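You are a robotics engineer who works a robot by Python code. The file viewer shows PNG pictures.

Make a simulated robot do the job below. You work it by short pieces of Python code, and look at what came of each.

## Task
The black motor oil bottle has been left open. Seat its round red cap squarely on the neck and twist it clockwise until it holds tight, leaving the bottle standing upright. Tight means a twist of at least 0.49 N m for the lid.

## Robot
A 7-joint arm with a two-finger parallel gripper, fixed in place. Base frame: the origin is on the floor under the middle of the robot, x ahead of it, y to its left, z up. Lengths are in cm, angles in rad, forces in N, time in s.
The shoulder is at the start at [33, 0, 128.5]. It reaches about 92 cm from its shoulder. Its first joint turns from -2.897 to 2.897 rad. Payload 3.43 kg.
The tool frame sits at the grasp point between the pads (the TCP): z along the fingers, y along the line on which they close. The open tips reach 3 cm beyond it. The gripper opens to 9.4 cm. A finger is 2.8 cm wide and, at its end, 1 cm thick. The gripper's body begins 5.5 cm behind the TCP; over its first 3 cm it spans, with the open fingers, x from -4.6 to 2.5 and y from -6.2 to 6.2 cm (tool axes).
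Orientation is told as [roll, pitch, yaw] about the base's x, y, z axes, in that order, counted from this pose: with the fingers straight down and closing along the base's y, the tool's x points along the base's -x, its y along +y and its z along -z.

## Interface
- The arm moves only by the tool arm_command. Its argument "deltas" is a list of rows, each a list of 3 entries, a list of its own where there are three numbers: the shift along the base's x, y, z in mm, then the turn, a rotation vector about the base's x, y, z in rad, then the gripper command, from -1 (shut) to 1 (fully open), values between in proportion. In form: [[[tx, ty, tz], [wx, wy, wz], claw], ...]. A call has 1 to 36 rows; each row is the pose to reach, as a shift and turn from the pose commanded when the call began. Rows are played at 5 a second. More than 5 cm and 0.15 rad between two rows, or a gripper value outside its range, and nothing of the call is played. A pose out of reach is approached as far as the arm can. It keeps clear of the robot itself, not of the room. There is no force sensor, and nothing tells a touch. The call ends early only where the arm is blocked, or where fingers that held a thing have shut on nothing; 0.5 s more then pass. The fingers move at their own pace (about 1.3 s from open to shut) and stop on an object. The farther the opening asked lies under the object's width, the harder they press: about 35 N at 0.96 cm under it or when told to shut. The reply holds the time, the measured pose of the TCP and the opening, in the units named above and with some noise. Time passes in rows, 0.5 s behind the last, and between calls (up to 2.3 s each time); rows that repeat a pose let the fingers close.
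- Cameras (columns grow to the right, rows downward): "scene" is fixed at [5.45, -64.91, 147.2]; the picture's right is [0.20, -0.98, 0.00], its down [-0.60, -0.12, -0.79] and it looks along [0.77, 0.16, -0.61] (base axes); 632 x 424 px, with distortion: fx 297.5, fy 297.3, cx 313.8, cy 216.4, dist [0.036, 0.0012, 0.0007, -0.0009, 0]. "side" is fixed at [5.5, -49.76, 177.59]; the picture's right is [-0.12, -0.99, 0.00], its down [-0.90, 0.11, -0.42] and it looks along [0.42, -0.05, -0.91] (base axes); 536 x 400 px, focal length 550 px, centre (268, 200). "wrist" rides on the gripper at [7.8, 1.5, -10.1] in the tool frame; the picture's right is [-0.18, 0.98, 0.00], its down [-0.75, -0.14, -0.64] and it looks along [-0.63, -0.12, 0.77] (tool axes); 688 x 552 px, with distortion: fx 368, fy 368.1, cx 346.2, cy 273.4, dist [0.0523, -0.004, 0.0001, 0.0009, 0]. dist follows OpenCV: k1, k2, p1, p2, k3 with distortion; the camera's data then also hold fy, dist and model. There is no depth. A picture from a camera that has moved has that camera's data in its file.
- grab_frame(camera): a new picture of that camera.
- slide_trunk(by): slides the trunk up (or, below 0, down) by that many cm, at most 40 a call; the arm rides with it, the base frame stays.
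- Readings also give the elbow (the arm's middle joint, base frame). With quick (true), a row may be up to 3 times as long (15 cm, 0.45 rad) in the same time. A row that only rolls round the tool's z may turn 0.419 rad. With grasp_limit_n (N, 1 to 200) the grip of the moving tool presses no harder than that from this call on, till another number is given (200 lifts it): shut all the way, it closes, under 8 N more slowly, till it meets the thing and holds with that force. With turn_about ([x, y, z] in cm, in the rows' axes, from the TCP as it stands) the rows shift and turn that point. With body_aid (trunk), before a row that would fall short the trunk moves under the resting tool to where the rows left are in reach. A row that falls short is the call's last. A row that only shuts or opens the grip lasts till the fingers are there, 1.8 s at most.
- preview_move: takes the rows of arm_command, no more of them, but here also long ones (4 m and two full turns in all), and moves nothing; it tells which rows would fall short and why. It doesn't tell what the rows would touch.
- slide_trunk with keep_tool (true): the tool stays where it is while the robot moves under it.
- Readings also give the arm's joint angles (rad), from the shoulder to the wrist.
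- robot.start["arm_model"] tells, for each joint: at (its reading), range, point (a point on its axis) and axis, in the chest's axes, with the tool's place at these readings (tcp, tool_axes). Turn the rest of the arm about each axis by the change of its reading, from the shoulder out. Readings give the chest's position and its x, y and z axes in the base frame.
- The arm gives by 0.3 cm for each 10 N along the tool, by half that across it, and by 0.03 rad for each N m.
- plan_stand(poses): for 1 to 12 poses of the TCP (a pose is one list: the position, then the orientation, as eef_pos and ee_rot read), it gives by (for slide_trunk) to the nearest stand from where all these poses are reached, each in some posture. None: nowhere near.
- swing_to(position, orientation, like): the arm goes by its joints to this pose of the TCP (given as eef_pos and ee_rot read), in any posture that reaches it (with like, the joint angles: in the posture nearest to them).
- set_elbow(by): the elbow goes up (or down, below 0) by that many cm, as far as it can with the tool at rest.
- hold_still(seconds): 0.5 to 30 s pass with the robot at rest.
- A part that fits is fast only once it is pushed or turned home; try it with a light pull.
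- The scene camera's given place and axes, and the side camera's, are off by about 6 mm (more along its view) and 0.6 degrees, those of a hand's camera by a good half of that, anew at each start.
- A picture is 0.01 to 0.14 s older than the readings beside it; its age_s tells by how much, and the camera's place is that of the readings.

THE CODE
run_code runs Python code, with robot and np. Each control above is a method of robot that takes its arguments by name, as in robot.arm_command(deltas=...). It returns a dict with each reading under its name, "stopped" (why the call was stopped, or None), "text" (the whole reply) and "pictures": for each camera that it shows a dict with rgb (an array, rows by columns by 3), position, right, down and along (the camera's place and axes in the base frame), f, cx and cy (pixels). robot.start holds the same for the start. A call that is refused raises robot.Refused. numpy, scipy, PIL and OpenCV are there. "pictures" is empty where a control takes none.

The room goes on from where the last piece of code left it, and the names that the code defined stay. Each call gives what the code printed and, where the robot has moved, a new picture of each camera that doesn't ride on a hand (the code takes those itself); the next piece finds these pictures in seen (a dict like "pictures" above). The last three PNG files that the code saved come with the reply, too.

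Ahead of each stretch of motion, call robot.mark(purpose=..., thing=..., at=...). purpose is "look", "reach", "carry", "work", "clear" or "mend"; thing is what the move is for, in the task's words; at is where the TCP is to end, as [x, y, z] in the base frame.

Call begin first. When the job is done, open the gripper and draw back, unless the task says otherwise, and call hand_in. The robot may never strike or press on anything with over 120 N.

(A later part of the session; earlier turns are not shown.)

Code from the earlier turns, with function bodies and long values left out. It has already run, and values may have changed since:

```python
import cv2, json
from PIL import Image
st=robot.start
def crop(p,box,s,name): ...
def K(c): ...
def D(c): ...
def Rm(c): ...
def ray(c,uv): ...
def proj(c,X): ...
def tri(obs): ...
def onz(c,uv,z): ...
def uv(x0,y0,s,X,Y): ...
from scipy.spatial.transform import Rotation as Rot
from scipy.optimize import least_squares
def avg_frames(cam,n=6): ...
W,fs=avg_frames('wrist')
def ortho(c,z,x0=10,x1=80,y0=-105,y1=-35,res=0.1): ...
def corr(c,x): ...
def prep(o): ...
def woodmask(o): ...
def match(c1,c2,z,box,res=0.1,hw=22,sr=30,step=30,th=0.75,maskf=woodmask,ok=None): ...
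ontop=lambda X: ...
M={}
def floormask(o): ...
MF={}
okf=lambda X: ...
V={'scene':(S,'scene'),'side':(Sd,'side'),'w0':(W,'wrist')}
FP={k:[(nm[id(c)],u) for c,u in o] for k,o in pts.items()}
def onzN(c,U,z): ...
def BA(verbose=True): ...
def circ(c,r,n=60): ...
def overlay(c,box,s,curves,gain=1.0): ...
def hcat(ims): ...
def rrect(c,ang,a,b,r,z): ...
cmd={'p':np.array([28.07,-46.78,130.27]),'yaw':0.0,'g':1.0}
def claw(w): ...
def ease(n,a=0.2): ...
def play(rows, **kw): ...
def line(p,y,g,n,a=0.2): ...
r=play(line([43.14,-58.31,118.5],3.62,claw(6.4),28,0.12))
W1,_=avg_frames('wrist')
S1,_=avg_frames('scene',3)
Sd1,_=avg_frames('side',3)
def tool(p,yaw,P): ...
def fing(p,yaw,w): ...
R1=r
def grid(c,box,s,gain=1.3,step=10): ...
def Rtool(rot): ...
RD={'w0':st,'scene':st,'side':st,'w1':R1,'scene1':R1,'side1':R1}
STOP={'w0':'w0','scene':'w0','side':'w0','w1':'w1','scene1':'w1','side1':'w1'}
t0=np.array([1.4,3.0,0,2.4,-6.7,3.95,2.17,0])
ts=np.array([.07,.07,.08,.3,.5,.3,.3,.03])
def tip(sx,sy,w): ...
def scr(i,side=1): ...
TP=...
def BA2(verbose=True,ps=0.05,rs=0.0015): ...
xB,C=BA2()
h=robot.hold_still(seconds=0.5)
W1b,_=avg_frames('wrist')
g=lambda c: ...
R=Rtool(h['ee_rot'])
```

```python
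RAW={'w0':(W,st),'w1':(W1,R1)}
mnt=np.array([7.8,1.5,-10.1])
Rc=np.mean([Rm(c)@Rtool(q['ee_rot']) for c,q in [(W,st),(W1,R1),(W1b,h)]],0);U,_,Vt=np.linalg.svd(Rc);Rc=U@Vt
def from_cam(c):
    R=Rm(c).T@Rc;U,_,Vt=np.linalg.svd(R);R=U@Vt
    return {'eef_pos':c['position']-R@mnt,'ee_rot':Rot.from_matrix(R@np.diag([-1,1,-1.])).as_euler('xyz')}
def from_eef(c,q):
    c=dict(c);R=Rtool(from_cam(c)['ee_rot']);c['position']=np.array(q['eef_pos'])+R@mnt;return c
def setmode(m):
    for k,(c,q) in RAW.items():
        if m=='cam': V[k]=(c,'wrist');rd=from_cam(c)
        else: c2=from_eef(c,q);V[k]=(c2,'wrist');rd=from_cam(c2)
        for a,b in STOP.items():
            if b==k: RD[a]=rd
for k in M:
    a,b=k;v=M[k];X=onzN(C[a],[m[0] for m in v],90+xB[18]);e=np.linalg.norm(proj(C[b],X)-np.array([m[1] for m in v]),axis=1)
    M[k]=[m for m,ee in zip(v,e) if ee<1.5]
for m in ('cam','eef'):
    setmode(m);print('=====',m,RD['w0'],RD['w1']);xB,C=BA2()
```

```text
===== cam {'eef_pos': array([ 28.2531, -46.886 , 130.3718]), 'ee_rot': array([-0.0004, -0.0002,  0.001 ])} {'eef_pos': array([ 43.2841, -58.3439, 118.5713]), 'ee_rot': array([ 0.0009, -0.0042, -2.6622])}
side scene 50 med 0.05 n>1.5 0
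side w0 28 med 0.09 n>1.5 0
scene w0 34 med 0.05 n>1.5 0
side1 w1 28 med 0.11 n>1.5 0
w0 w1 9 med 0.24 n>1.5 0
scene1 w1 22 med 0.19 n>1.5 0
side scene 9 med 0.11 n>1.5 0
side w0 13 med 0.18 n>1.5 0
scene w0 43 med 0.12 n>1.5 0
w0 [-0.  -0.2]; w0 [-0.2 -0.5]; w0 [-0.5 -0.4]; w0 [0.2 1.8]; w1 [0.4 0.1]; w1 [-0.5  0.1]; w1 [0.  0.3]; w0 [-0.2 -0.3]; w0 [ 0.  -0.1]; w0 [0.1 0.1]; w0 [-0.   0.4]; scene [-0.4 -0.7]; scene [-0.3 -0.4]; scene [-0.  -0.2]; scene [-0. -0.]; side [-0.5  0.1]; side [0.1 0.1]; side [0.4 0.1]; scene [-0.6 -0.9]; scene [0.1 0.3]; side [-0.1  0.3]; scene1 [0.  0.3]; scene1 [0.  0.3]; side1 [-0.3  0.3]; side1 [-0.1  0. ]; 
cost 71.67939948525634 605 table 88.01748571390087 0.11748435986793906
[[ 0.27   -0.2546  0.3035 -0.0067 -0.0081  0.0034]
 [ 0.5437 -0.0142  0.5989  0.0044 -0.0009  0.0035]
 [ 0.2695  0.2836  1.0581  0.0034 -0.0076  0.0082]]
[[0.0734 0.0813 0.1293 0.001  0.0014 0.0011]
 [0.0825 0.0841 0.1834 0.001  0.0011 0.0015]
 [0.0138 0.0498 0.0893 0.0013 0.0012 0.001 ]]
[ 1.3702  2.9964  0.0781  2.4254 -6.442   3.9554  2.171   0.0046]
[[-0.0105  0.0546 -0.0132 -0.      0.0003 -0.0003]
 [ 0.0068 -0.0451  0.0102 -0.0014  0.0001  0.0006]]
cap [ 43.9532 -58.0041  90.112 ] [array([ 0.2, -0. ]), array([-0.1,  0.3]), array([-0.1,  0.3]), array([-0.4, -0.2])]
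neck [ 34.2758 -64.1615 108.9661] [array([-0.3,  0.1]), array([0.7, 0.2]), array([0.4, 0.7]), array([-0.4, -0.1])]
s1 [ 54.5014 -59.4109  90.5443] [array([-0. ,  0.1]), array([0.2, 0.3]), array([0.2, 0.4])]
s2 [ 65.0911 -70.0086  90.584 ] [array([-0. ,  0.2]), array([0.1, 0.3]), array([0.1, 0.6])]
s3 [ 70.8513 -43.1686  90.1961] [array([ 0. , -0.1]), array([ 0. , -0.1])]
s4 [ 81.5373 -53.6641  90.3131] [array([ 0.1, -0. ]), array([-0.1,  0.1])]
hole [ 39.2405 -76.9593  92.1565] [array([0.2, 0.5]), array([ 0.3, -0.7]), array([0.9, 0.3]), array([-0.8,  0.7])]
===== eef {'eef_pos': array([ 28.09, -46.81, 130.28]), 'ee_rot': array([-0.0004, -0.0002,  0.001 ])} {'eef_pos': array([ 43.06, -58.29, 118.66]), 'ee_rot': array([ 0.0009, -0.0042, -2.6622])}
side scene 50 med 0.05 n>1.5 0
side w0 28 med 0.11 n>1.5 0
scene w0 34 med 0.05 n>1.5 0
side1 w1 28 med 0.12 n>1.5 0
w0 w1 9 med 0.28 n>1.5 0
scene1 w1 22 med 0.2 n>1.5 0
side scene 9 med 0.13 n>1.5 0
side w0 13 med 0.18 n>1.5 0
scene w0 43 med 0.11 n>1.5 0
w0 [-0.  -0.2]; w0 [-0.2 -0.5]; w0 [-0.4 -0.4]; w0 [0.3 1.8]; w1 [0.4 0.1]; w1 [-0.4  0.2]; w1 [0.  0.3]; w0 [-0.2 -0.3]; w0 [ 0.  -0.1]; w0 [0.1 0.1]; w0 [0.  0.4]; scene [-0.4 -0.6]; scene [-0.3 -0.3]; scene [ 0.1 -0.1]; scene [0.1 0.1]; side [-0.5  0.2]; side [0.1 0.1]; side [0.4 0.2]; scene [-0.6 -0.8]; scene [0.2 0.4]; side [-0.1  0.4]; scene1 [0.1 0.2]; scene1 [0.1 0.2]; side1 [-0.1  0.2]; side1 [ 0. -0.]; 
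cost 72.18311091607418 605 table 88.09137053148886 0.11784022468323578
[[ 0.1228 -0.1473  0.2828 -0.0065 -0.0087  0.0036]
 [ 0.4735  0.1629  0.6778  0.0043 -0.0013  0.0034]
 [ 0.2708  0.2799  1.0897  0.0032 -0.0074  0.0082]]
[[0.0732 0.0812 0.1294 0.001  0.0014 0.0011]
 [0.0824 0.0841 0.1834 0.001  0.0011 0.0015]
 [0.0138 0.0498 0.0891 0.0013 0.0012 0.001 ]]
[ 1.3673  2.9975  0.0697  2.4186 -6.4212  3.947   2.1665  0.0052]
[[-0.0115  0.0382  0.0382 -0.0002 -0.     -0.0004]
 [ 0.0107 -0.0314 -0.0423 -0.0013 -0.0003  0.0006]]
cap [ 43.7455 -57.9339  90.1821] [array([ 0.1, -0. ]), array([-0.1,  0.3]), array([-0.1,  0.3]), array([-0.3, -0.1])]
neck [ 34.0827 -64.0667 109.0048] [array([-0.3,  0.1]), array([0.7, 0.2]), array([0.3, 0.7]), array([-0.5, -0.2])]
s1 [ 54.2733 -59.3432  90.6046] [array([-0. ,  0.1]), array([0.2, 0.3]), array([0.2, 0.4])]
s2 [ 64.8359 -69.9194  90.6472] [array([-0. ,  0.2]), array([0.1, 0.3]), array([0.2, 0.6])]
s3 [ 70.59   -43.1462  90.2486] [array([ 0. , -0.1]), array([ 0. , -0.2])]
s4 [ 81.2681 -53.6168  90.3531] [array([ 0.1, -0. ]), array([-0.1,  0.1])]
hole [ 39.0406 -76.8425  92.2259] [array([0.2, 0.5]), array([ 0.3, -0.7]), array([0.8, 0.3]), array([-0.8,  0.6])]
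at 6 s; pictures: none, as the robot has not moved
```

```python
cap=tri([(C[a],u) for a,u in FP['cap']])[0];neck=tri([(C[a],u) for a,u in FP['neck']])[0];zt=90+xB[18]
robot.mark(purpose='reach',thing='round red cap',at=[43.75,-57.93,91.45])
R2=play(line([43.82,-57.95,94.6],3.62,claw(6.4),11,0.3))
W2,_=avg_frames('wrist');S2,_=avg_frames('scene',3);Sd2,_=avg_frames('side',3)
def wc(c,q): return corr(from_eef(c,q),xB[12:18])
print(from_cam(W2))
cur=[circ(cap,1.9),circ([*cap[:2],zt],1.9),circ(neck,1.7)]
Image.fromarray(overlay(wc(W2,R2),(150,30,550,330),3,cur+fing(R2['eef_pos'],3.62,6.6))).save('a1.png')
```

```text
time_s: 8.9
eef_pos: [43.88, -57.82, 94.61]
ee_rot: [0.002, -0.004, -2.664]
gripper_width: 6.53
joint angles: [0.775, 1.578, 1.953, 1.546, 1.555, 1.183, -2.794]
elbow: [57.18, -28.74, 127.24]
joints allow a turn about the tool's z of: [5.76, -0.175]
trunk travel left (down, up): [-48.0, 13.0]
chest position: [33.01, 0.03, 128.39]
chest axes: [[1.0, 0.0, -0.0002], [0.0, 1.0, 0.0001], [0.0002, -0.0001, 1.0]]
stopped: None | cmd [ 43.82 -57.95  94.6 ] 3.62 | err [0.06 0.13 0.01] -0.0008
{'eef_pos': array([ 43.9058, -57.7889,  94.7536]), 'ee_rot': array([ 0.0034, -0.0037, -2.6643])}
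at 9 s; pictures: scene, side, a1.png
```

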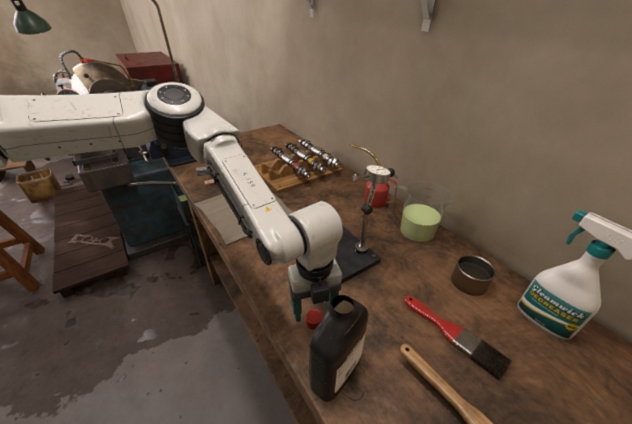

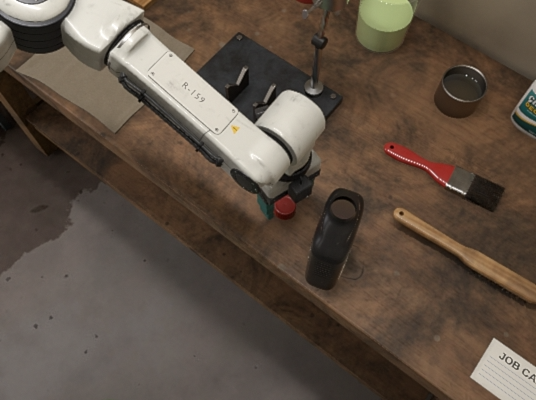

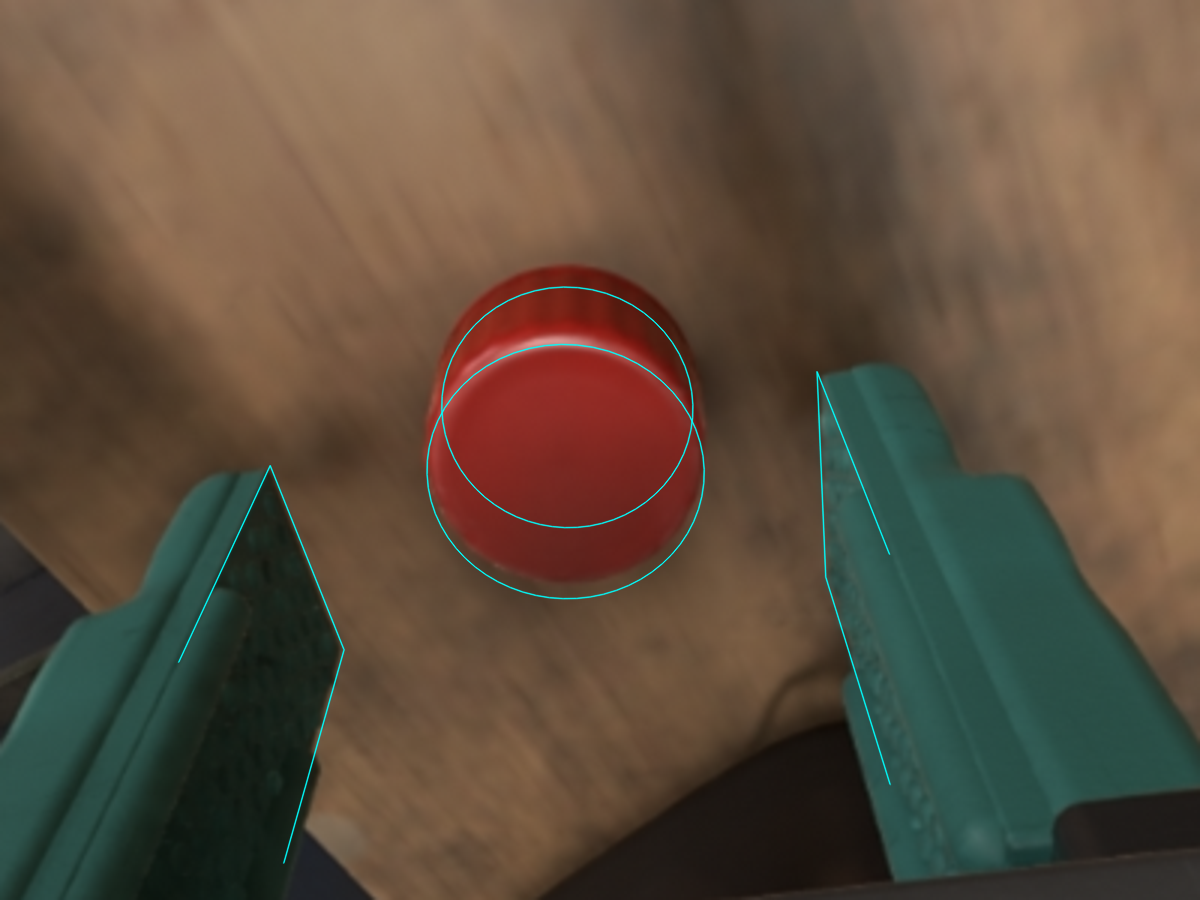

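```python
def addstop(k,Wk,Sk,Sdk,q):
    RAW['w'+k]=(Wk,q);V['w'+k]=(Wk,'wrist');V['scene'+k]=(Sk,'scene');V['side'+k]=(Sdk,'side')
    for a in ('w','scene','side'): STOP[a+k]='w'+k
addstop('2',W2,S2,Sd2,R2)
M[('w1','w2')]=match(C['w1'],wc(W2,R2),88.1,(25,62,-82,-40),res=0.06,hw=24,sr=14,step=28,ok=lambda X:((X[0]-52)-(X[1]+35))/np.sqrt(2)>2.5,th=0.8)
M[('side1','w2')]=match(C['side1'],wc(W2,R2),88.1,(25,62,-82,-38),res=0.1,hw=20,sr=10,step=20,ok=ontop,th=0.75)
for k in (('w1','w2'),('side1','w2')): v=M[k];print(k,len(v),np.median([m[3] for m in v],0),np.std([m[3] for m in v],0))
def redcontour(c,box,th=0.5,s=4):
    im=cv2.resize(c['rgb'][box[1]:box[3],box[0]:box[2]].astype(np.float32),None,fx=s,fy=s,interpolation=cv2.INTER_CUBIC)
    q=(im[...,0]-im[...,1])/(im[...,0]+8)
    cs,_=cv2.findContours((q>th).astype(np.uint8),cv2.RETR_EXTERNAL,cv2.CHAIN_APPROX_NONE)
    cc=max(cs,key=cv2.contourArea)[:,0].astype(float)
    return (cc+.5)/s-.5+box[:2]
def hulldist(c,P3,U):
    hp=cv2.convexHull(proj(c,P3).astype(np.float32))
    return np.array([cv2.pointPolygonTest(hp,(float(a),float(b)),True) for a,b in U])
def capmodel(x,y,z0,hh,rr,ch=0.15): return np.vstack([circ([x,y,z0],rr,90),circ([x,y,z0+hh-ch],rr,90),circ([x,y,z0+hh],rr-ch,90)])
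U2=redcontour(W2,(280,105,400,240))[::8];U1=redcontour(W1,(305,10,375,85))[::6];U0=redcontour(W,(265,155,310,205))[::6];Us=redcontour(Sd1,(268,188,304,226))[::6];
for m in ('cam','eef'):
    setmode(m);print('=====',m);xB,C=BA2()
    f=lambda x:np.concatenate([hulldist(C[k],capmodel(x[0],x[1],90+xB[18],x[2],x[3]),U) for k,U in (('w2',U2),)])
    s=least_squares(f,[43.8,-57.9,2.0,1.95],diff_step=1e-3);print('CAP',s.x,np.std(s.fun),'rel',s.x[:2]-RD['w2']['eef_pos'][:2],90+xB[18]-RD['w2']['eef_pos'][2])
    f=lambda x:np.concatenate([hulldist(C[k],capmodel(x[0],x[1],x[4],x[2],x[3]),U) for k,U in (('w2',U2),('w1',U1),('w0',U0),('side1',Us))])
    s=least_squares(f,[43.8,-57.9,2.0,1.95,88],diff_step=1e-3);print('CAP',s.x,np.std(s.fun))
```

```text
('w1', 'w2') 12 [0.2222 0.1246] [0.0347 0.0433]
('side1', 'w2') 1 [0.2681 0.0448] [0. 0.]
===== cam
side scene 50 med 0.05 n>1.5 0
side w0 28 med 0.11 n>1.5 0
scene w0 34 med 0.06 n>1.5 0
side1 w1 28 med 0.11 n>1.5 0
w0 w1 9 med 0.26 n>1.5 0
scene1 w1 22 med 0.2 n>1.5 0
w1 w2 12 med 0.16 n>1.5 0
side1 w2 1 med 0.11 n>1.5 0
side scene 9 med 0.13 n>1.5 0
side w0 13 med 0.19 n>1.5 0
scene w0 43 med 0.12 n>1.5 0
w0 [-0.1 -0.2]; w0 [-0.2 -0.5]; w0 [-0.5 -0.3]; w0 [0.2 1.9]; w1 [0.4 0.1]; w1 [-0.5  0.1]; w1 [-0.1  0.3]; w0 [-0.2 -0.3]; w0 [ 0.1 -0.1]; w0 [0.1 0.1]; w0 [-0.   0.3]; scene [-0.4 -0.6]; scene [-0.4 -0.3]; scene [-0.  -0.1]; scene [-0.  0.]; side [-0.6  0.1]; side [0.  0.1]; side [0.4 0.2]; scene [-0.6 -0.9]; scene [0.1 0.3]; side [-0.1  0.4]; scene1 [0.  0.3]; scene1 [0.1 0.2]; side1 [-0.3  0.2]; side1 [-0.2 -0. ]; 
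cost 78.33442160674562 637 table 88.09137476387872 0.09323614363068186
[[ 0.2382 -0.2631  0.4169 -0.0067 -0.0077  0.0034]
 [ 0.5525 -0.0241  0.7388  0.0044 -0.0002  0.0037]
 [ 0.2682  0.2775  1.0965  0.0032 -0.0078  0.0084]]
[[0.0668 0.0808 0.1037 0.001  0.0013 0.0011]
 [0.081  0.0832 0.1482 0.001  0.001  0.0015]
 [0.0135 0.0486 0.0806 0.0013 0.0012 0.001 ]]
[ 1.3669  2.9998  0.0676  2.4154 -6.4139  3.947   2.1664  0.001 ]
[[ 0.0013  0.0659 -0.0151  0.0004 -0.     -0.0001]
 [ 0.0017  0.0062  0.0332 -0.001   0.0003  0.0005]
 [-0.0075 -0.063  -0.0234  0.0002 -0.0004  0.0003]]
cap [ 43.9436 -57.9423  90.1815] [array([ 0.2, -0. ]), array([-0.1,  0.3]), array([-0.1,  0.3]), array([-0.4, -0.1])]
neck [ 34.2875 -64.0963 108.9943] [array([-0.3,  0.1]), array([0.6, 0.2]), array([0.5, 0.7]), array([-0.4, -0. ])]
s1 [ 54.4656 -59.3416  90.6168] [array([-0. ,  0.1]), array([0.2, 0.3]), array([0.2, 0.4])]
s2 [ 65.033  -69.9099  90.6549] [array([-0. ,  0.2]), array([0.1, 0.3]), array([0.2, 0.6])]
s3 [ 70.7824 -43.1294  90.2647] [array([ 0. , -0.1]), array([ 0. , -0.2])]
s4 [ 81.4581 -53.5953  90.3672] [array([ 0.1, -0. ]), array([-0.1,  0.1])]
hole [ 39.2459 -76.8544  92.2206] [array([0.2, 0.5]), array([ 0.3, -0.7]), array([0.9, 0.3]), array([-0.8,  0.7])]
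CAP [ 44.0243 -57.8692   2.3022   1.8687] 0.7030016447525957 rel [ 0.1185 -0.0803] -6.662239738227939
CAP [ 43.9332 -57.9105   2.7022   1.8063  87.6452] 2.5256900294518156
===== eef
side scene 50 med 0.05 n>1.5 0
side w0 28 med 0.11 n>1.5 0
scene w0 34 med 0.05 n>1.5 0
side1 w1 28 med 0.13 n>1.5 0
w0 w1 9 med 0.27 n>1.5 0
scene1 w1 22 med 0.21 n>1.5 0
w1 w2 12 med 0.13 n>1.5 0
side1 w2 1 med 0.08 n>1.5 0
side scene 9 med 0.1 n>1.5 0
side w0 13 med 0.17 n>1.5 0
scene w0 43 med 0.12 n>1.5 0
w0 [-0.1 -0.3]; w0 [-0.2 -0.6]; w0 [-0.5 -0.4]; w0 [0.2 1.8]; w1 [0.4 0.1]; w1 [-0.5  0.1]; w1 [-0.   0.3]; w0 [-0.2 -0.3]; w0 [ 0.1 -0.1]; w0 [0.1 0.1]; w0 [-0.   0.3]; scene [-0.3 -0.6]; scene [-0.3 -0.3]; scene [-0.  -0.1]; scene [-0.1  0. ]; side [-0.5  0.1]; side [0.1 0.1]; side [0.4 0.2]; scene [-0.6 -0.9]; scene [-0.   0.2]; side [-0.1  0.4]; scene1 [-0.   0.2]; scene1 [-0.   0.1]; side1 [-0.2  0.2]; side1 [0. 0.]; 
cost 79.76999378693178 637 table 87.9675498627684 0.0932831343505149
[[ 0.1688 -0.1449  0.2268 -0.0069 -0.0082  0.0038]
 [ 0.4684  0.1526  0.5637  0.0041 -0.0011  0.0039]
 [ 0.272   0.2965  1.0726  0.0026 -0.0076  0.0084]]
[[0.0668 0.0808 0.1037 0.001  0.0013 0.0011]
 [0.0811 0.0833 0.1482 0.001  0.001  0.0015]
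 [0.0135 0.0487 0.0806 0.0013 0.0012 0.001 ]]
[ 1.3678  2.9908  0.0734  2.4091 -6.436   3.9547  2.1706  0.0032]
[[ 0.0048  0.0587  0.0369 -0.0003 -0.0007 -0.0002]
 [ 0.0647 -0.0296 -0.059  -0.0013 -0.0013  0.0008]
 [-0.0702 -0.0218  0.0221  0.0002  0.0002 -0.    ]]
cap [ 43.8292 -57.9351  90.0679] [array([ 0.1, -0. ]), array([-0.1,  0.3]), array([-0.1,  0.3]), array([-0.3, -0.1])]
neck [ 34.1322 -64.0868 108.9526] [array([-0.3,  0. ]), array([0.7, 0.2]), array([0.2, 0.7]), array([-0.4, -0.2])]
s1 [ 54.3873 -59.3437  90.4924] [array([-0. ,  0.1]), array([0.2, 0.3]), array([0.2, 0.4])]
s2 [ 64.9861 -69.9438  90.5347] [array([-0. ,  0.2]), array([0.1, 0.3]), array([0.1, 0.6])]
s3 [ 70.7321 -43.094   90.1484] [array([ 0. , -0.1]), array([ 0. , -0.1])]
s4 [ 81.4301 -53.5897  90.2689] [array([ 0.1, -0. ]), array([-0.1,  0.1])]
hole [ 39.1197 -76.8977  92.1176] [array([0.2, 0.5]), array([ 0.3, -0.7]), array([0.8, 0.3]), array([-0.8,  0.6])]
CAP [ 43.9205 -57.8622   2.3093   1.8747] 0.704514395965525 rel [ 0.0405 -0.0422] -6.642450137231606
CAP [ 43.8211 -57.9036   2.7167   1.8138  87.5007] 2.5216131714360066
at 9 s; pictures: none, as the robot has not moved
```

```python
rows=line([43.86,-58.03,91.3],3.62,claw(6.4),4,0.4)
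rows+=[(rows[-1][0],3.62,-1)]
R3=play(rows)
W3,_=avg_frames('wrist');print(from_cam(W3))
cap=np.array([43.92,-57.9,90.07]);zt=87.97
Image.fromarray(hcat([overlay(wc(W3,R3),(250,130,450,320),4,[circ(cap,1.85),circ([*cap[:2],zt],1.95)]+fing(R3['eef_pos'],3.62,R3['gripper_width']),1.3),overlay(wc(W3,R3),(250,130,450,320),4,[],1.3)])).save('a2.png')
```

```text
time_s: 11.3
eef_pos: [43.94, -58.02, 91.48]
ee_rot: [0.001, -0.004, -2.666]
gripper_width: 3.85
joint angles: [0.796, 1.524, 1.986, 1.496, 1.59, 1.15, -2.779]
elbow: [56.24, -28.59, 125.14]
joints allow a turn about the tool's z of: [5.76, -0.175]
trunk travel left (down, up): [-48.0, 13.0]
chest position: [33.01, 0.04, 128.39]
chest axes: [[1.0, 0.0, -0.0001], [0.0, 1.0, 0.0001], [0.0001, -0.0001, 1.0]]
stopped: None | cmd [ 43.86 -58.03  91.3 ] 3.62 | err [0.08 0.01 0.18] -0.0028
{'eef_pos': array([ 43.8871, -57.981 ,  91.4313]), 'ee_rot': array([ 0.0006, -0.0054, -2.6644])}
at 11 s; pictures: scene, side, a2.png
```

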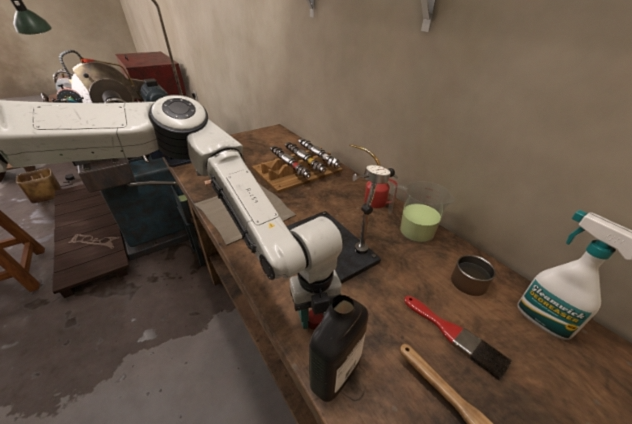

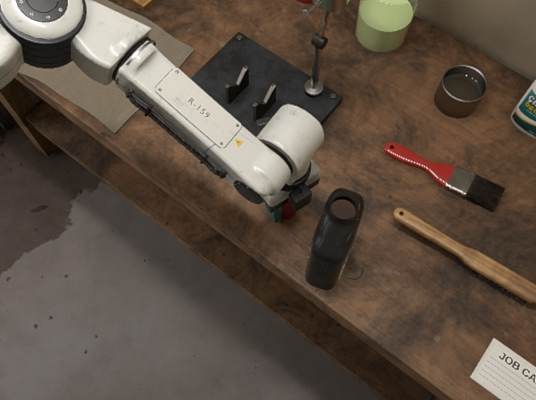

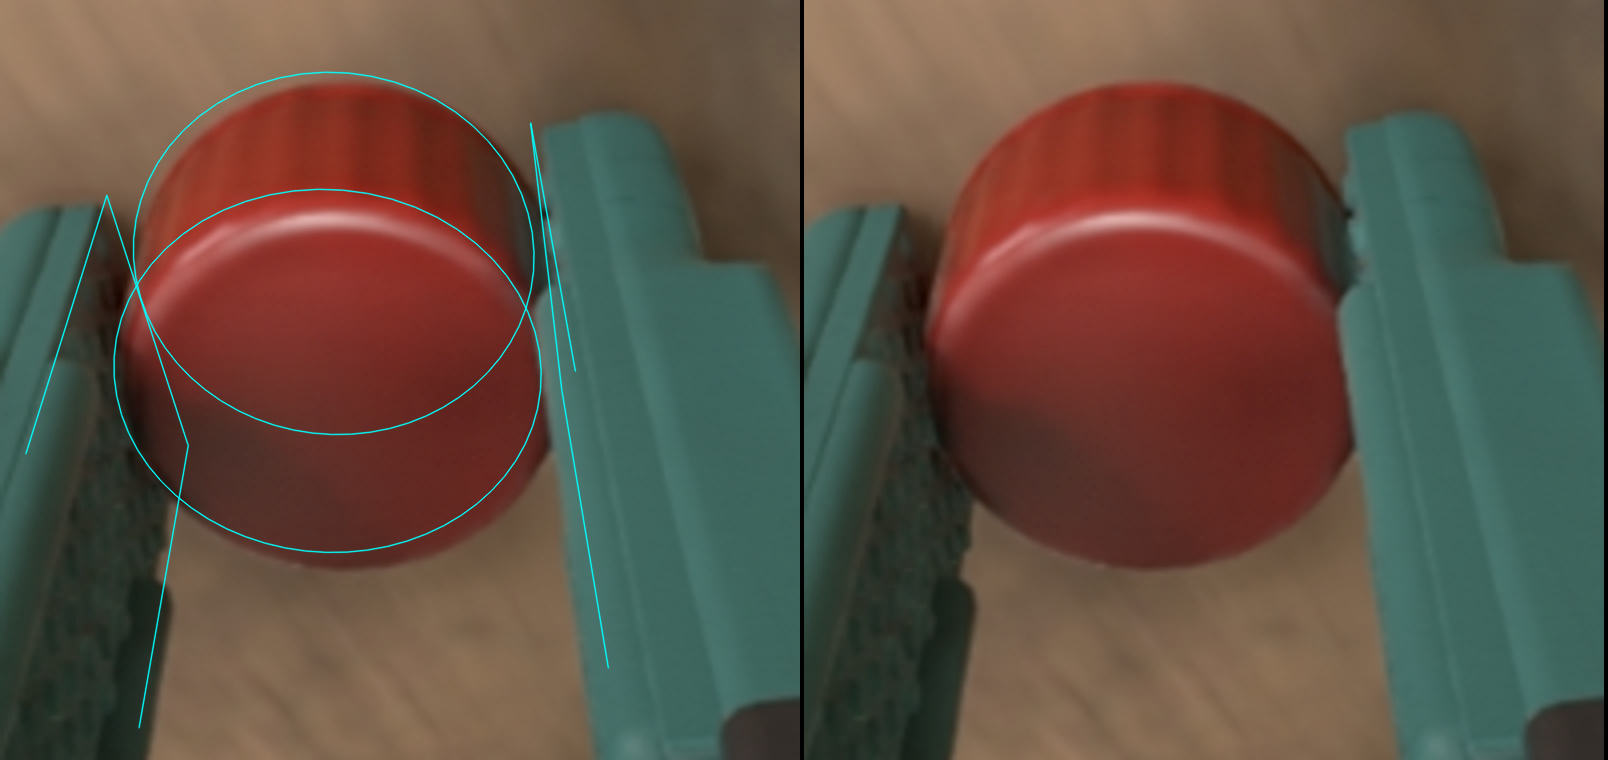

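```python
def bez(Ps,n,y,g,a=0.25):
    Ps=np.array(Ps,float);t=np.linspace(0,1,500)[:,None]
    B=(1-t)**3*Ps[0]+3*t*(1-t)**2*Ps[1]+3*t*t*(1-t)*Ps[2]+t**3*Ps[3]
    L=np.r_[0,np.cumsum(np.linalg.norm(np.diff(B,axis=0),axis=1))];L/=L[-1]
    return [(np.array([np.interp(s,L,B[:,i]) for i in range(3)]),cmd['yaw']+(y-cmd['yaw'])*s,cmd['g']+(g-cmd['g'])*s) for s in ease(n,a)]
neck=np.array([34.17,-64.09,108.97])
rows=bez([cmd['p'],[43.9,-58,114],[43.5,-58.3,121],[34.17,-64.12,115.9]],15,3.62,-1)
print(np.array([[*p,np.linalg.norm(p[:2]-neck[:2])] for p,_,_ in rows]).round(1))
pv=robot.preview_move(deltas=[[[float(a) for a in (p-cmd['p'])*10],[0,0,0],-1] for p,_,_ in rows]);print(pv['text'])
assert 'every row' in pv['text']
robot.mark(purpose='carry',thing='round red cap',at=[34.17,-64.09,111.0])
R4=play(rows)
W4,_=avg_frames('wrist');S4,_=avg_frames('scene',4);Sd4,_=avg_frames('side',4);print(from_cam(W4))
q=R4['eef_pos']
cur=[circ(neck,1.72),circ(np.array(q)-[0,0,3.4],1.95),circ(np.array(q)-[0,0,1.35],1.9)]
Image.fromarray(hcat([overlay(wc(W4,R4),(260,90,410,290),5,cur,1.6),overlay(corr(S4,xB[:6]),(315,240,375,330),9,cur,1.4),overlay(corr(Sd4,xB[6:12]),(320,150,380,240),8,cur,1.4)])).save('a3.png')
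```

```text
[[ 43.9 -58.   91.7  11.4]
 [ 43.9 -58.   92.9  11.4]
 [ 43.9 -58.   95.   11.4]
 [ 43.8 -58.   97.9  11.4]
 [ 43.8 -58.1 100.9  11.4]
 [ 43.7 -58.1 104.   11.3]
 [ 43.6 -58.2 107.1  11.1]
 [ 43.3 -58.4 110.1  10.8]
 [ 42.8 -58.7 113.1  10.1]
 [ 41.7 -59.4 115.9   8.8]
 [ 39.5 -60.8 117.4   6.2]
 [ 37.1 -62.3 117.2   3.4]
 [ 35.4 -63.3 116.5   1.5]
 [ 34.5 -63.9 116.1   0.4]
 [ 34.2 -64.1 115.9   0. ]]
every row is in reach
time_s: 14.7
eef_pos: [34.29, -64.11, 116.03]
ee_rot: [0.001, -0.004, -2.666]
gripper_width: 3.85
joint angles: [1.028, 1.836, 1.724, 1.292, 1.272, 1.497, -2.763]
elbow: [48.63, -32.74, 137.91]
joints allow a turn about the tool's z of: [5.76, -0.175]
trunk travel left (down, up): [-48.0, 13.0]
chest position: [33.01, 0.03, 128.39]
chest axes: [[1.0, 0.0, -0.0001], [0.0, 1.0, 0.0001], [0.0001, -0.0001, 1.0]]
stopped: None | cmd [ 34.17 -64.12 115.9 ] 3.62 | err [0.12 0.01 0.13] -0.0028
{'eef_pos': array([ 34.354 , -64.0873, 116.0797]), 'ee_rot': array([ 0.0028, -0.0069, -2.6644])}
at 15 s; pictures: scene, side, a3.png
```

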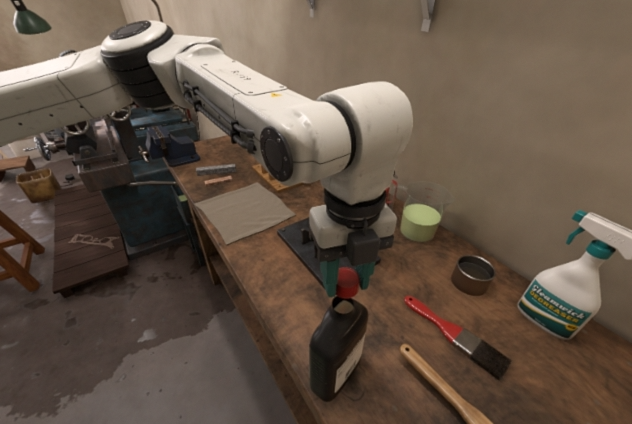

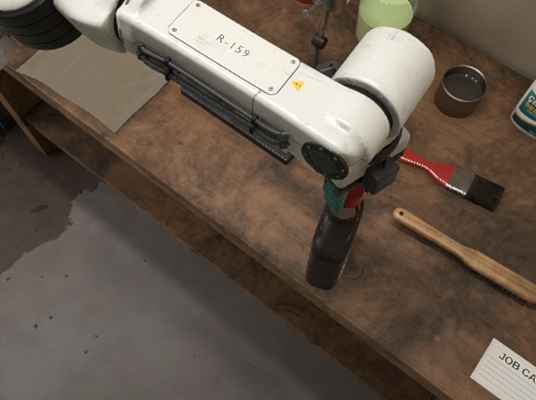

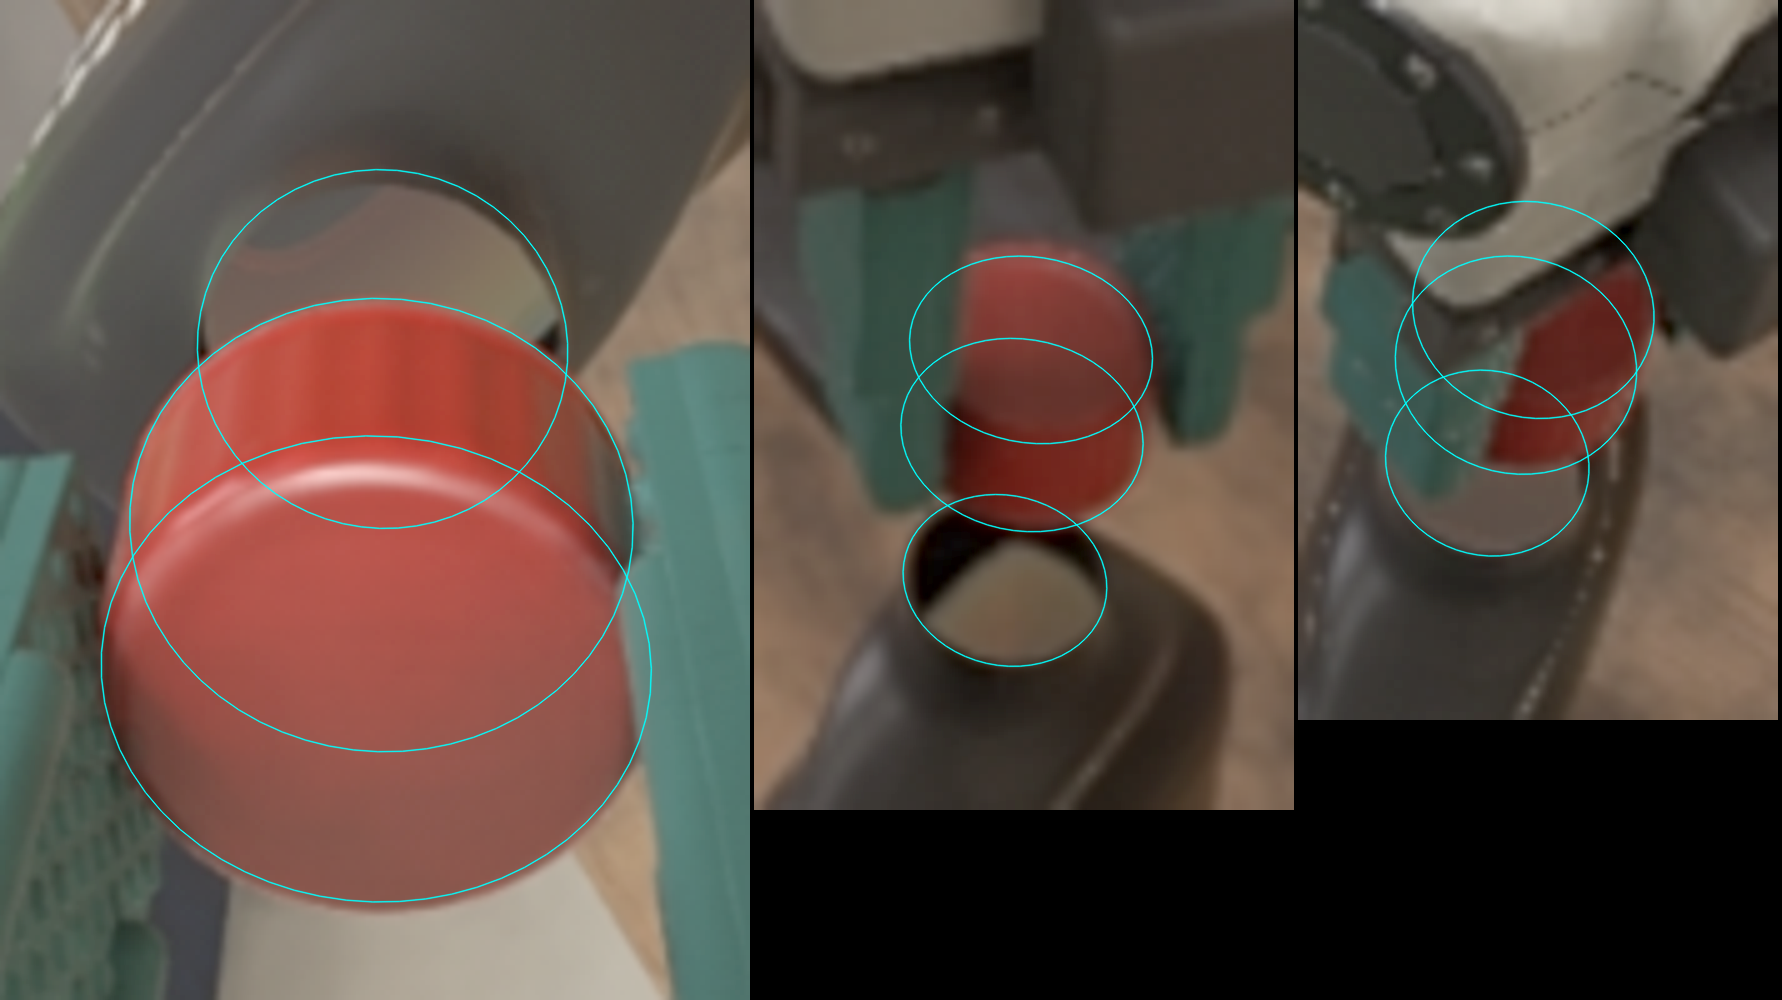

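```python
rows=[([x,-64.13,z],3.62,-1) for x,z in [(34.1,115.4),(34.04,114.5),(34.02,113.6),(34.02,112.9),(34.02,112.4),(34.02,112.0),(34.02,111.6),(34.02,111.3),(34.02,111.1)]]
R5=play(rows)
def look(q,name,n=4):
    Wk,_=avg_frames('wrist',n);Sk,_=avg_frames('scene',n);Sdk,_=avg_frames('side',n);fc=from_cam(Wk);print('cam-derived',fc,'err',(fc['eef_pos']-cmd['p']).round(2),round((fc['ee_rot'][2]-cmd['yaw']+np.pi)%(2*np.pi)-np.pi,4))
    p=np.array(q['eef_pos'])
    cur=[circ(p-[0,0,3.3],1.95)]
    Image.fromarray(hcat([overlay(wc(Wk,q),(250,90,420,290),4,cur,1.6),overlay(corr(Sk,xB[:6]),(300,270,385,410),6,[],1.5),overlay(corr(Sdk,xB[6:12]),(295,170,385,300),6,[],1.5)])).save(name)
    return Wk,Sk,Sdk
W5,S5,Sd5=look(R5,'a4.png')
def shift(c1,c2,box):
    g=lambda c:cv2.cvtColor(c['rgb'],cv2.COLOR_RGB2GRAY).astype(np.float32)
    a=g(c1)[box[1]:box[3],box[0]:box[2]];m=8;b=g(c2)[box[1]-m:box[3]+m,box[0]-m:box[2]+m]
    s=5;a=cv2.resize(a,None,fx=s,fy=s,interpolation=cv2.INTER_CUBIC);b=cv2.resize(b,None,fx=s,fy=s,interpolation=cv2.INTER_CUBIC)
    r=cv2.matchTemplate(b,a,cv2.TM_CCOEFF_NORMED);i,j=np.unravel_index(r.argmax(),r.shape)
    return round(j/s-m,1),round(i/s-m,1),round(float(r.max()),3)
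def bottle(Sk,Sdk): print('bottle shift px: label',shift(S1,Sk,(330,355,352,398)),'far label',shift(S1,Sk,(350,338,370,370)),'side foot',shift(Sd1,Sdk,(300,262,342,294)))
bottle(S5,Sd5)
```

```text
time_s: 16.7
eef_pos: [34.08, -64.11, 112.0]
ee_rot: [0.001, -0.002, -2.666]
gripper_width: 3.85
joint angles: [1.031, 1.785, 1.763, 1.311, 1.312, 1.442, -2.78]
elbow: [48.81, -32.92, 135.69]
joints allow a turn about the tool's z of: [5.76, -0.175]
trunk travel left (down, up): [-48.0, 13.0]
chest position: [32.99, 0.09, 128.42]
chest axes: [[1.0, 0.0001, 0.0], [-0.0001, 1.0, -0.0003], [0.0, 0.0003, 1.0]]
stopped: None | cmd [ 34.02 -64.13 111.1 ] 3.62 | err [0.06 0.02 0.9 ] -0.0028
cam-derived {'eef_pos': array([ 34.1192, -64.2305, 111.9866]), 'ee_rot': array([ 0.0035, -0.0053, -2.6652])} err [ 0.1  -0.1   0.89] -0.002
bottle shift px: label (np.float64(0.2), np.float64(0.4), 0.997) far label (np.float64(0.2), np.float64(0.2), 0.971) side foot (np.float64(0.2), np.float64(0.6), 0.957)
at 17 s; pictures: scene, side, a4.png
```

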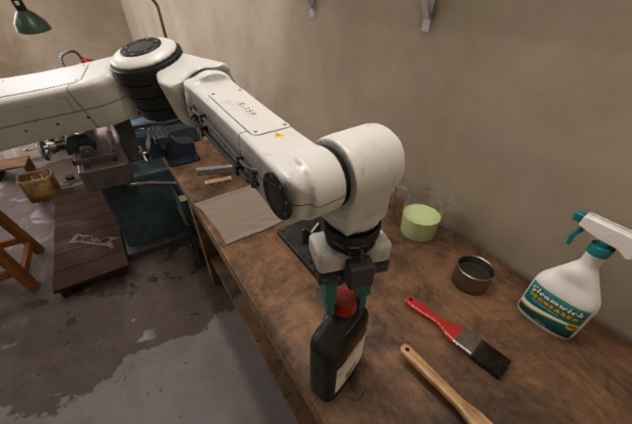

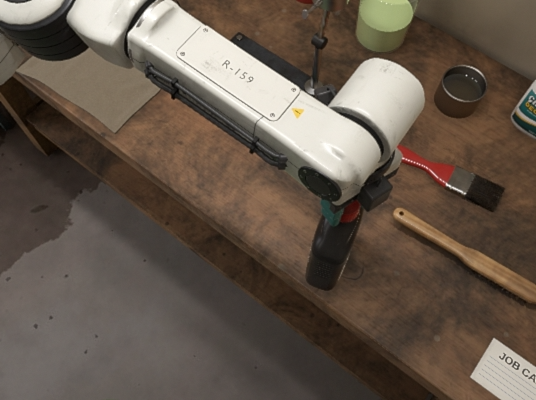

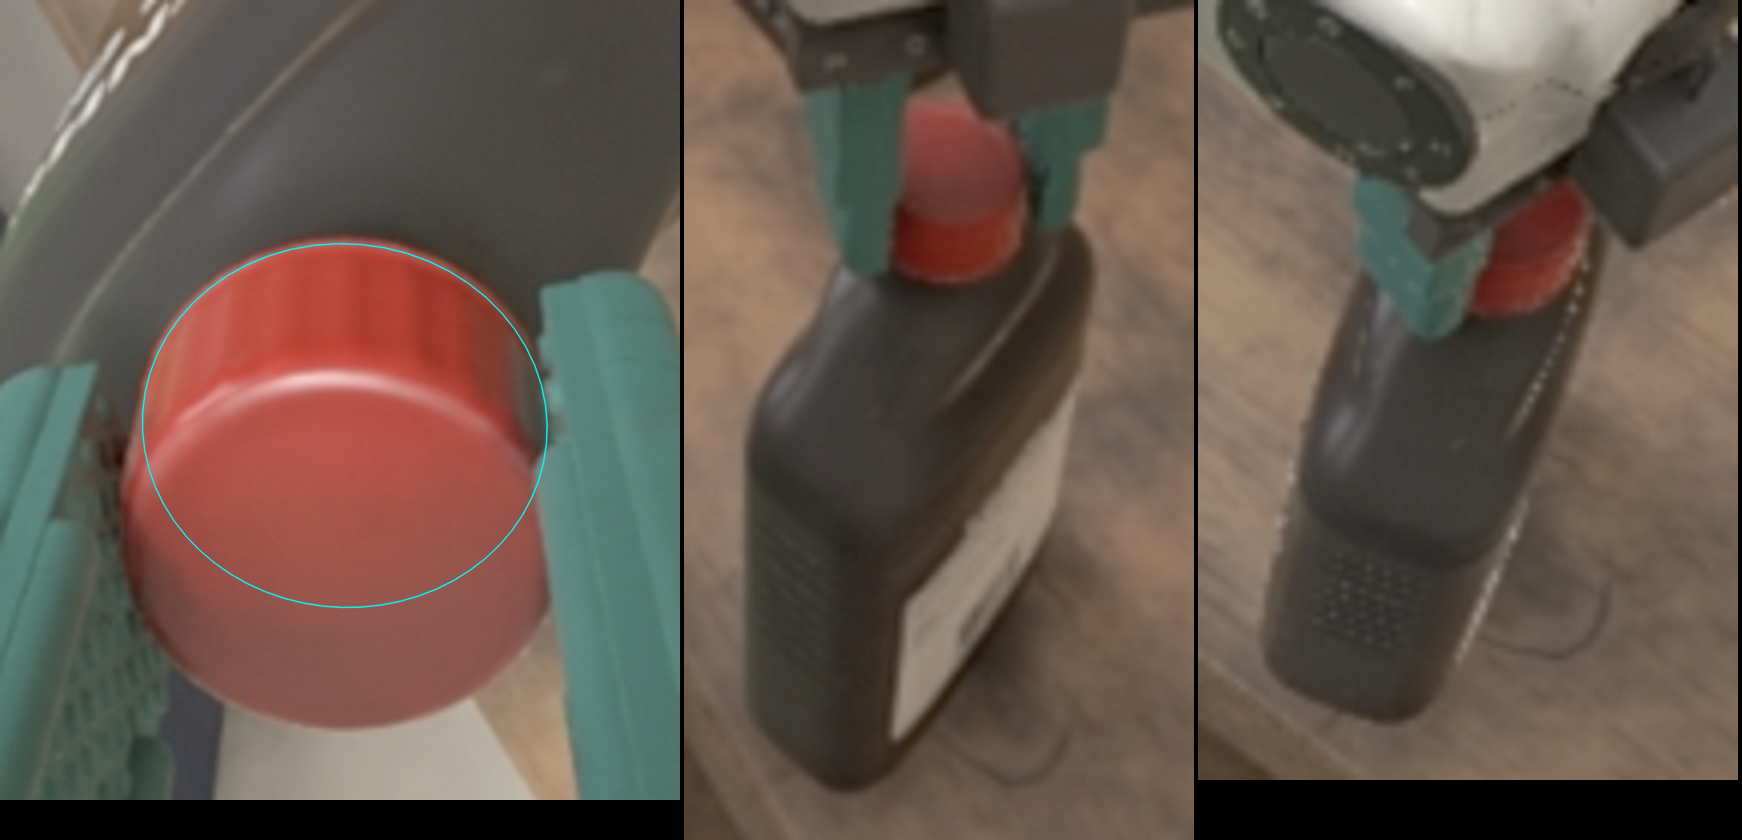

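```python
from scipy.ndimage import map_coordinates
def edgepts(c,cen,angs,r0,r1):
    im=c['rgb'].astype(float);q=im[...,0]-im[...,1];out=[]
    for a in angs:
        rr=np.arange(r0,r1,0.1);u=cen[0]+rr*np.cos(a);v=cen[1]+rr*np.sin(a)
        pr=map_coordinates(q,[v,u],order=3);g=-np.gradient(np.convolve(pr,np.ones(7)/7,'same'));g[:8]=0;g[-8:]=0
        i=g.argmax();out.append([u[i],v[i]])
    return np.array(out)
def capm(x,hh=2.05,rr=1.96,ch=0.13):
    P=capmodel(0,0,0,hh,rr,ch);return Rot.from_rotvec([x[3],x[4],0]).apply(P)+x[:3]
ims=[]
for nm_,Wk,Sk,q in (('hover',W4,S4,R4),('on',W5,S5,R5)):
    cw=wc(Wk,q);cs=corr(Sk,xB[:6]);p=np.array(q['eef_pos'])
    Uw=np.vstack([edgepts(Wk,(336,196),np.radians(np.arange(-165,-35,5)),40,58),edgepts(Wk,(336,225),np.radians(np.arange(30,140,5)),42,60)])
    cb=proj(cs,p-[0,0,3.3])[0];ct=proj(cs,p-[0,0,1.3])[0]
    Us=np.vstack([edgepts(Sk,cb,np.radians(np.arange(0,120,8)),7,17),edgepts(Sk,ct,np.radians(np.arange(-110,0,8)),7,17)])
    f=lambda x:np.r_[hulldist(cw,capm(np.r_[p+x[:3]-1,x[3:5]-1],*(x[5:] if nm_=='hover' else shp)),Uw),hulldist(cs,capm(np.r_[p+x[:3]-1,x[3:5]-1],*(x[5:] if nm_=='hover' else shp)),Us)]
    s=least_squares(f,[1,1,-2.3,1,1]+([2.05,1.96] if nm_=='hover' else []),diff_step=2e-3,loss='soft_l1',f_scale=.3)
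    if nm_=='hover': shp=s.x[5:]
    print(nm_,'rel',s.x[:5]-1,s.x[5:],'abs',p+s.x[:3]-1,np.std(s.fun))
    im=overlay(cw,(265,135,405,290),5,[],1.5).copy()
    for u in Uw: cv2.circle(im,tuple(((u-[265,135]+.5)*5).astype(int)),2,(0,255,255),-1)
    ims.append(im)
Image.fromarray(hcat(ims)).save('a5.png')
nk=np.array([34.11,-64.11,108.97])
cur=[circ(nk,1.66),circ(nk-[0,0,1],1.66)]
Image.fromarray(hcat([overlay(C['w1'],(345,235,420,315),8,cur,2.2),overlay(C['scene1'],(320,285,370,335),12,cur,2.0),overlay(corr(S5,xB[:6]),(320,285,370,335),12,[],2.0)])).save('a6.png')
```

```text
hover rel [ 0.0537 -0.0003 -3.2516 -0.0146 -0.0434] [2.1249 1.9603] abs [ 34.3437 -64.1103 112.7784] 0.36102088109946734
on rel [ 0.0055  0.0126 -3.2922  0.0206  0.0136] [] abs [ 34.0855 -64.0974 108.7078] 0.3519232624076372
at 17 s; pictures: a5.png, a6.png
```

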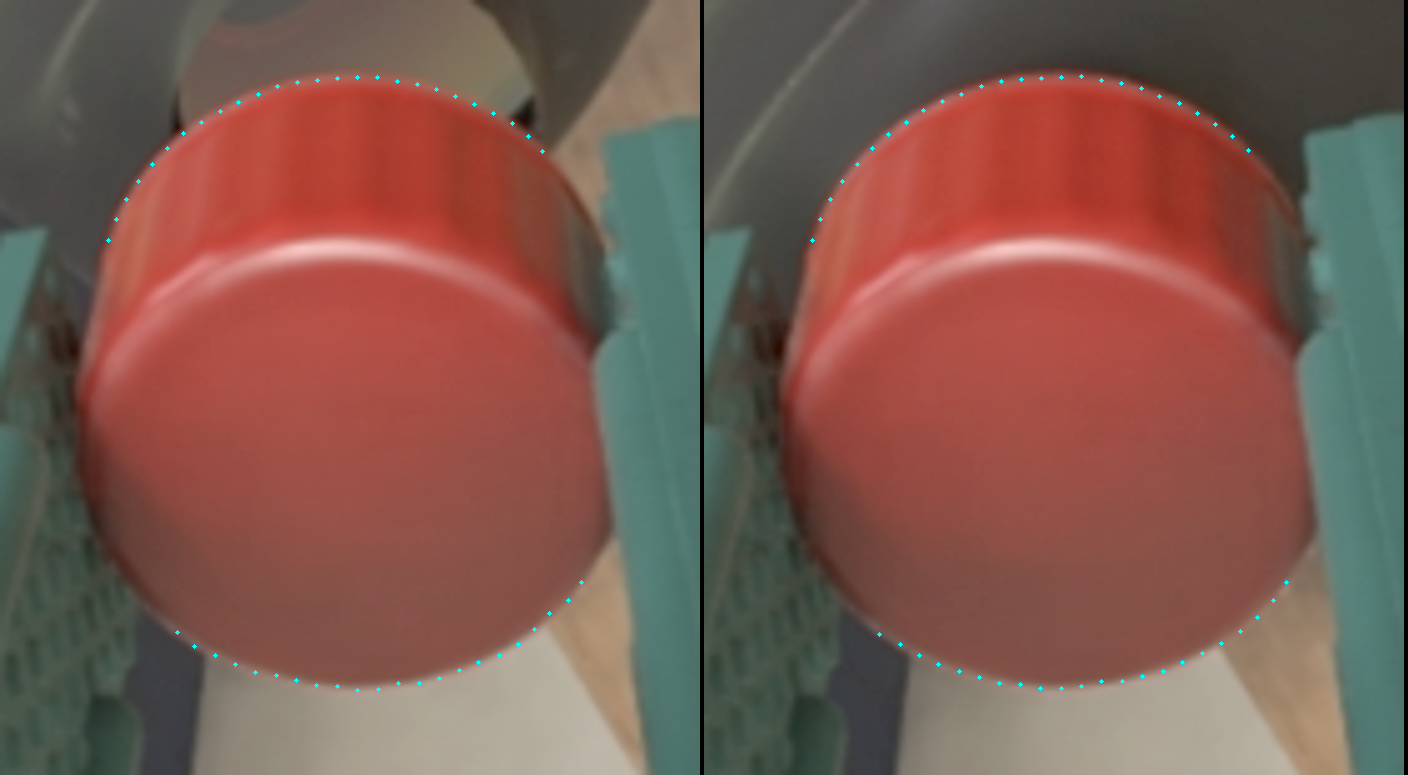

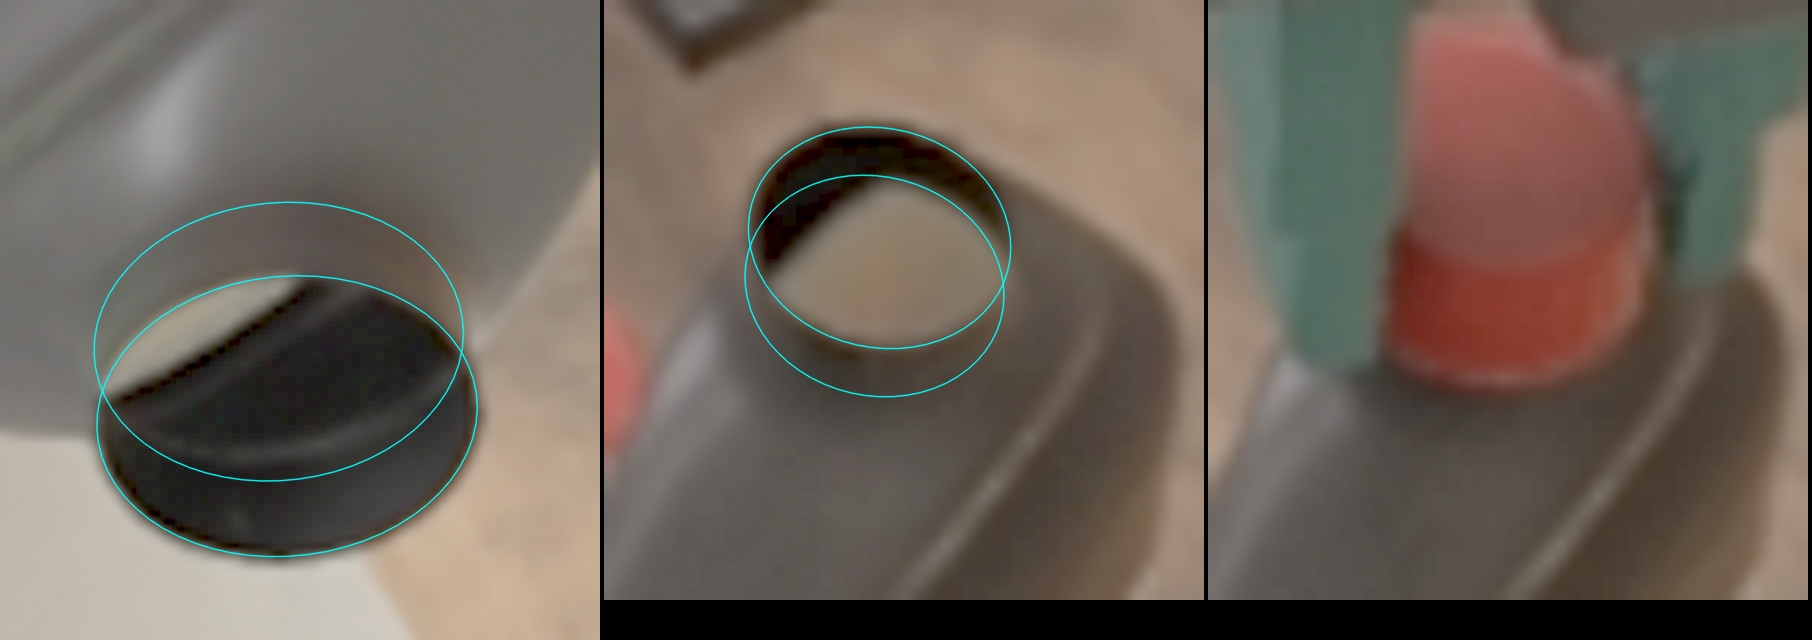

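```python
robot.mark(purpose='work',thing='round red cap',at=[34.08,-64.11,111.8])
def turn(d,n,z=None,a=0.2):
    z=cmd['p'][2] if z is None else z
    return play([([34.05,-64.12,cmd['p'][2]+(z-cmd['p'][2])*s],cmd['yaw']-d*s,-1) for s in ease(n,a)])
try: R6=turn(2.45,13)
except robot.Refused as e:
    print('refused',e);R6=turn(2.45,21)
W6,S6,Sd6=look(R6,'a7.png');bottle(S6,Sd6)
```

```text
time_s: 19.8
eef_pos: [34.13, -64.09, 111.85]
ee_rot: [-0.002, -0.001, 1.173]
gripper_width: 3.85
joint angles: [1.016, 1.7, 1.641, 1.319, 1.428, 1.538, -0.36]
elbow: [49.16, -33.3, 132.96]
joints allow a turn about the tool's z of: [3.316, -2.618]
trunk travel left (down, up): [-48.0, 13.0]
chest position: [33.0, 0.07, 128.4]
chest axes: [[1.0, 0.0, 0.0], [0.0, 1.0, -0.0002], [0.0, 0.0002, 1.0]]
stopped: None | cmd [ 34.05 -64.12 111.1 ] 1.17 | err [0.08 0.03 0.75] 0.003
cam-derived {'eef_pos': array([ 34.2755, -64.084 , 111.8298]), 'ee_rot': array([-0.0019, -0.0022,  1.1738])} err [0.23 0.04 0.73] 0.0038
bottle shift px: label (np.float64(0.0), np.float64(0.6), 0.998) far label (np.float64(0.2), np.float64(0.2), 0.968) side foot (np.float64(0.2), np.float64(0.6), 0.946)
at 20 s; pictures: scene, side, a7.png
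```

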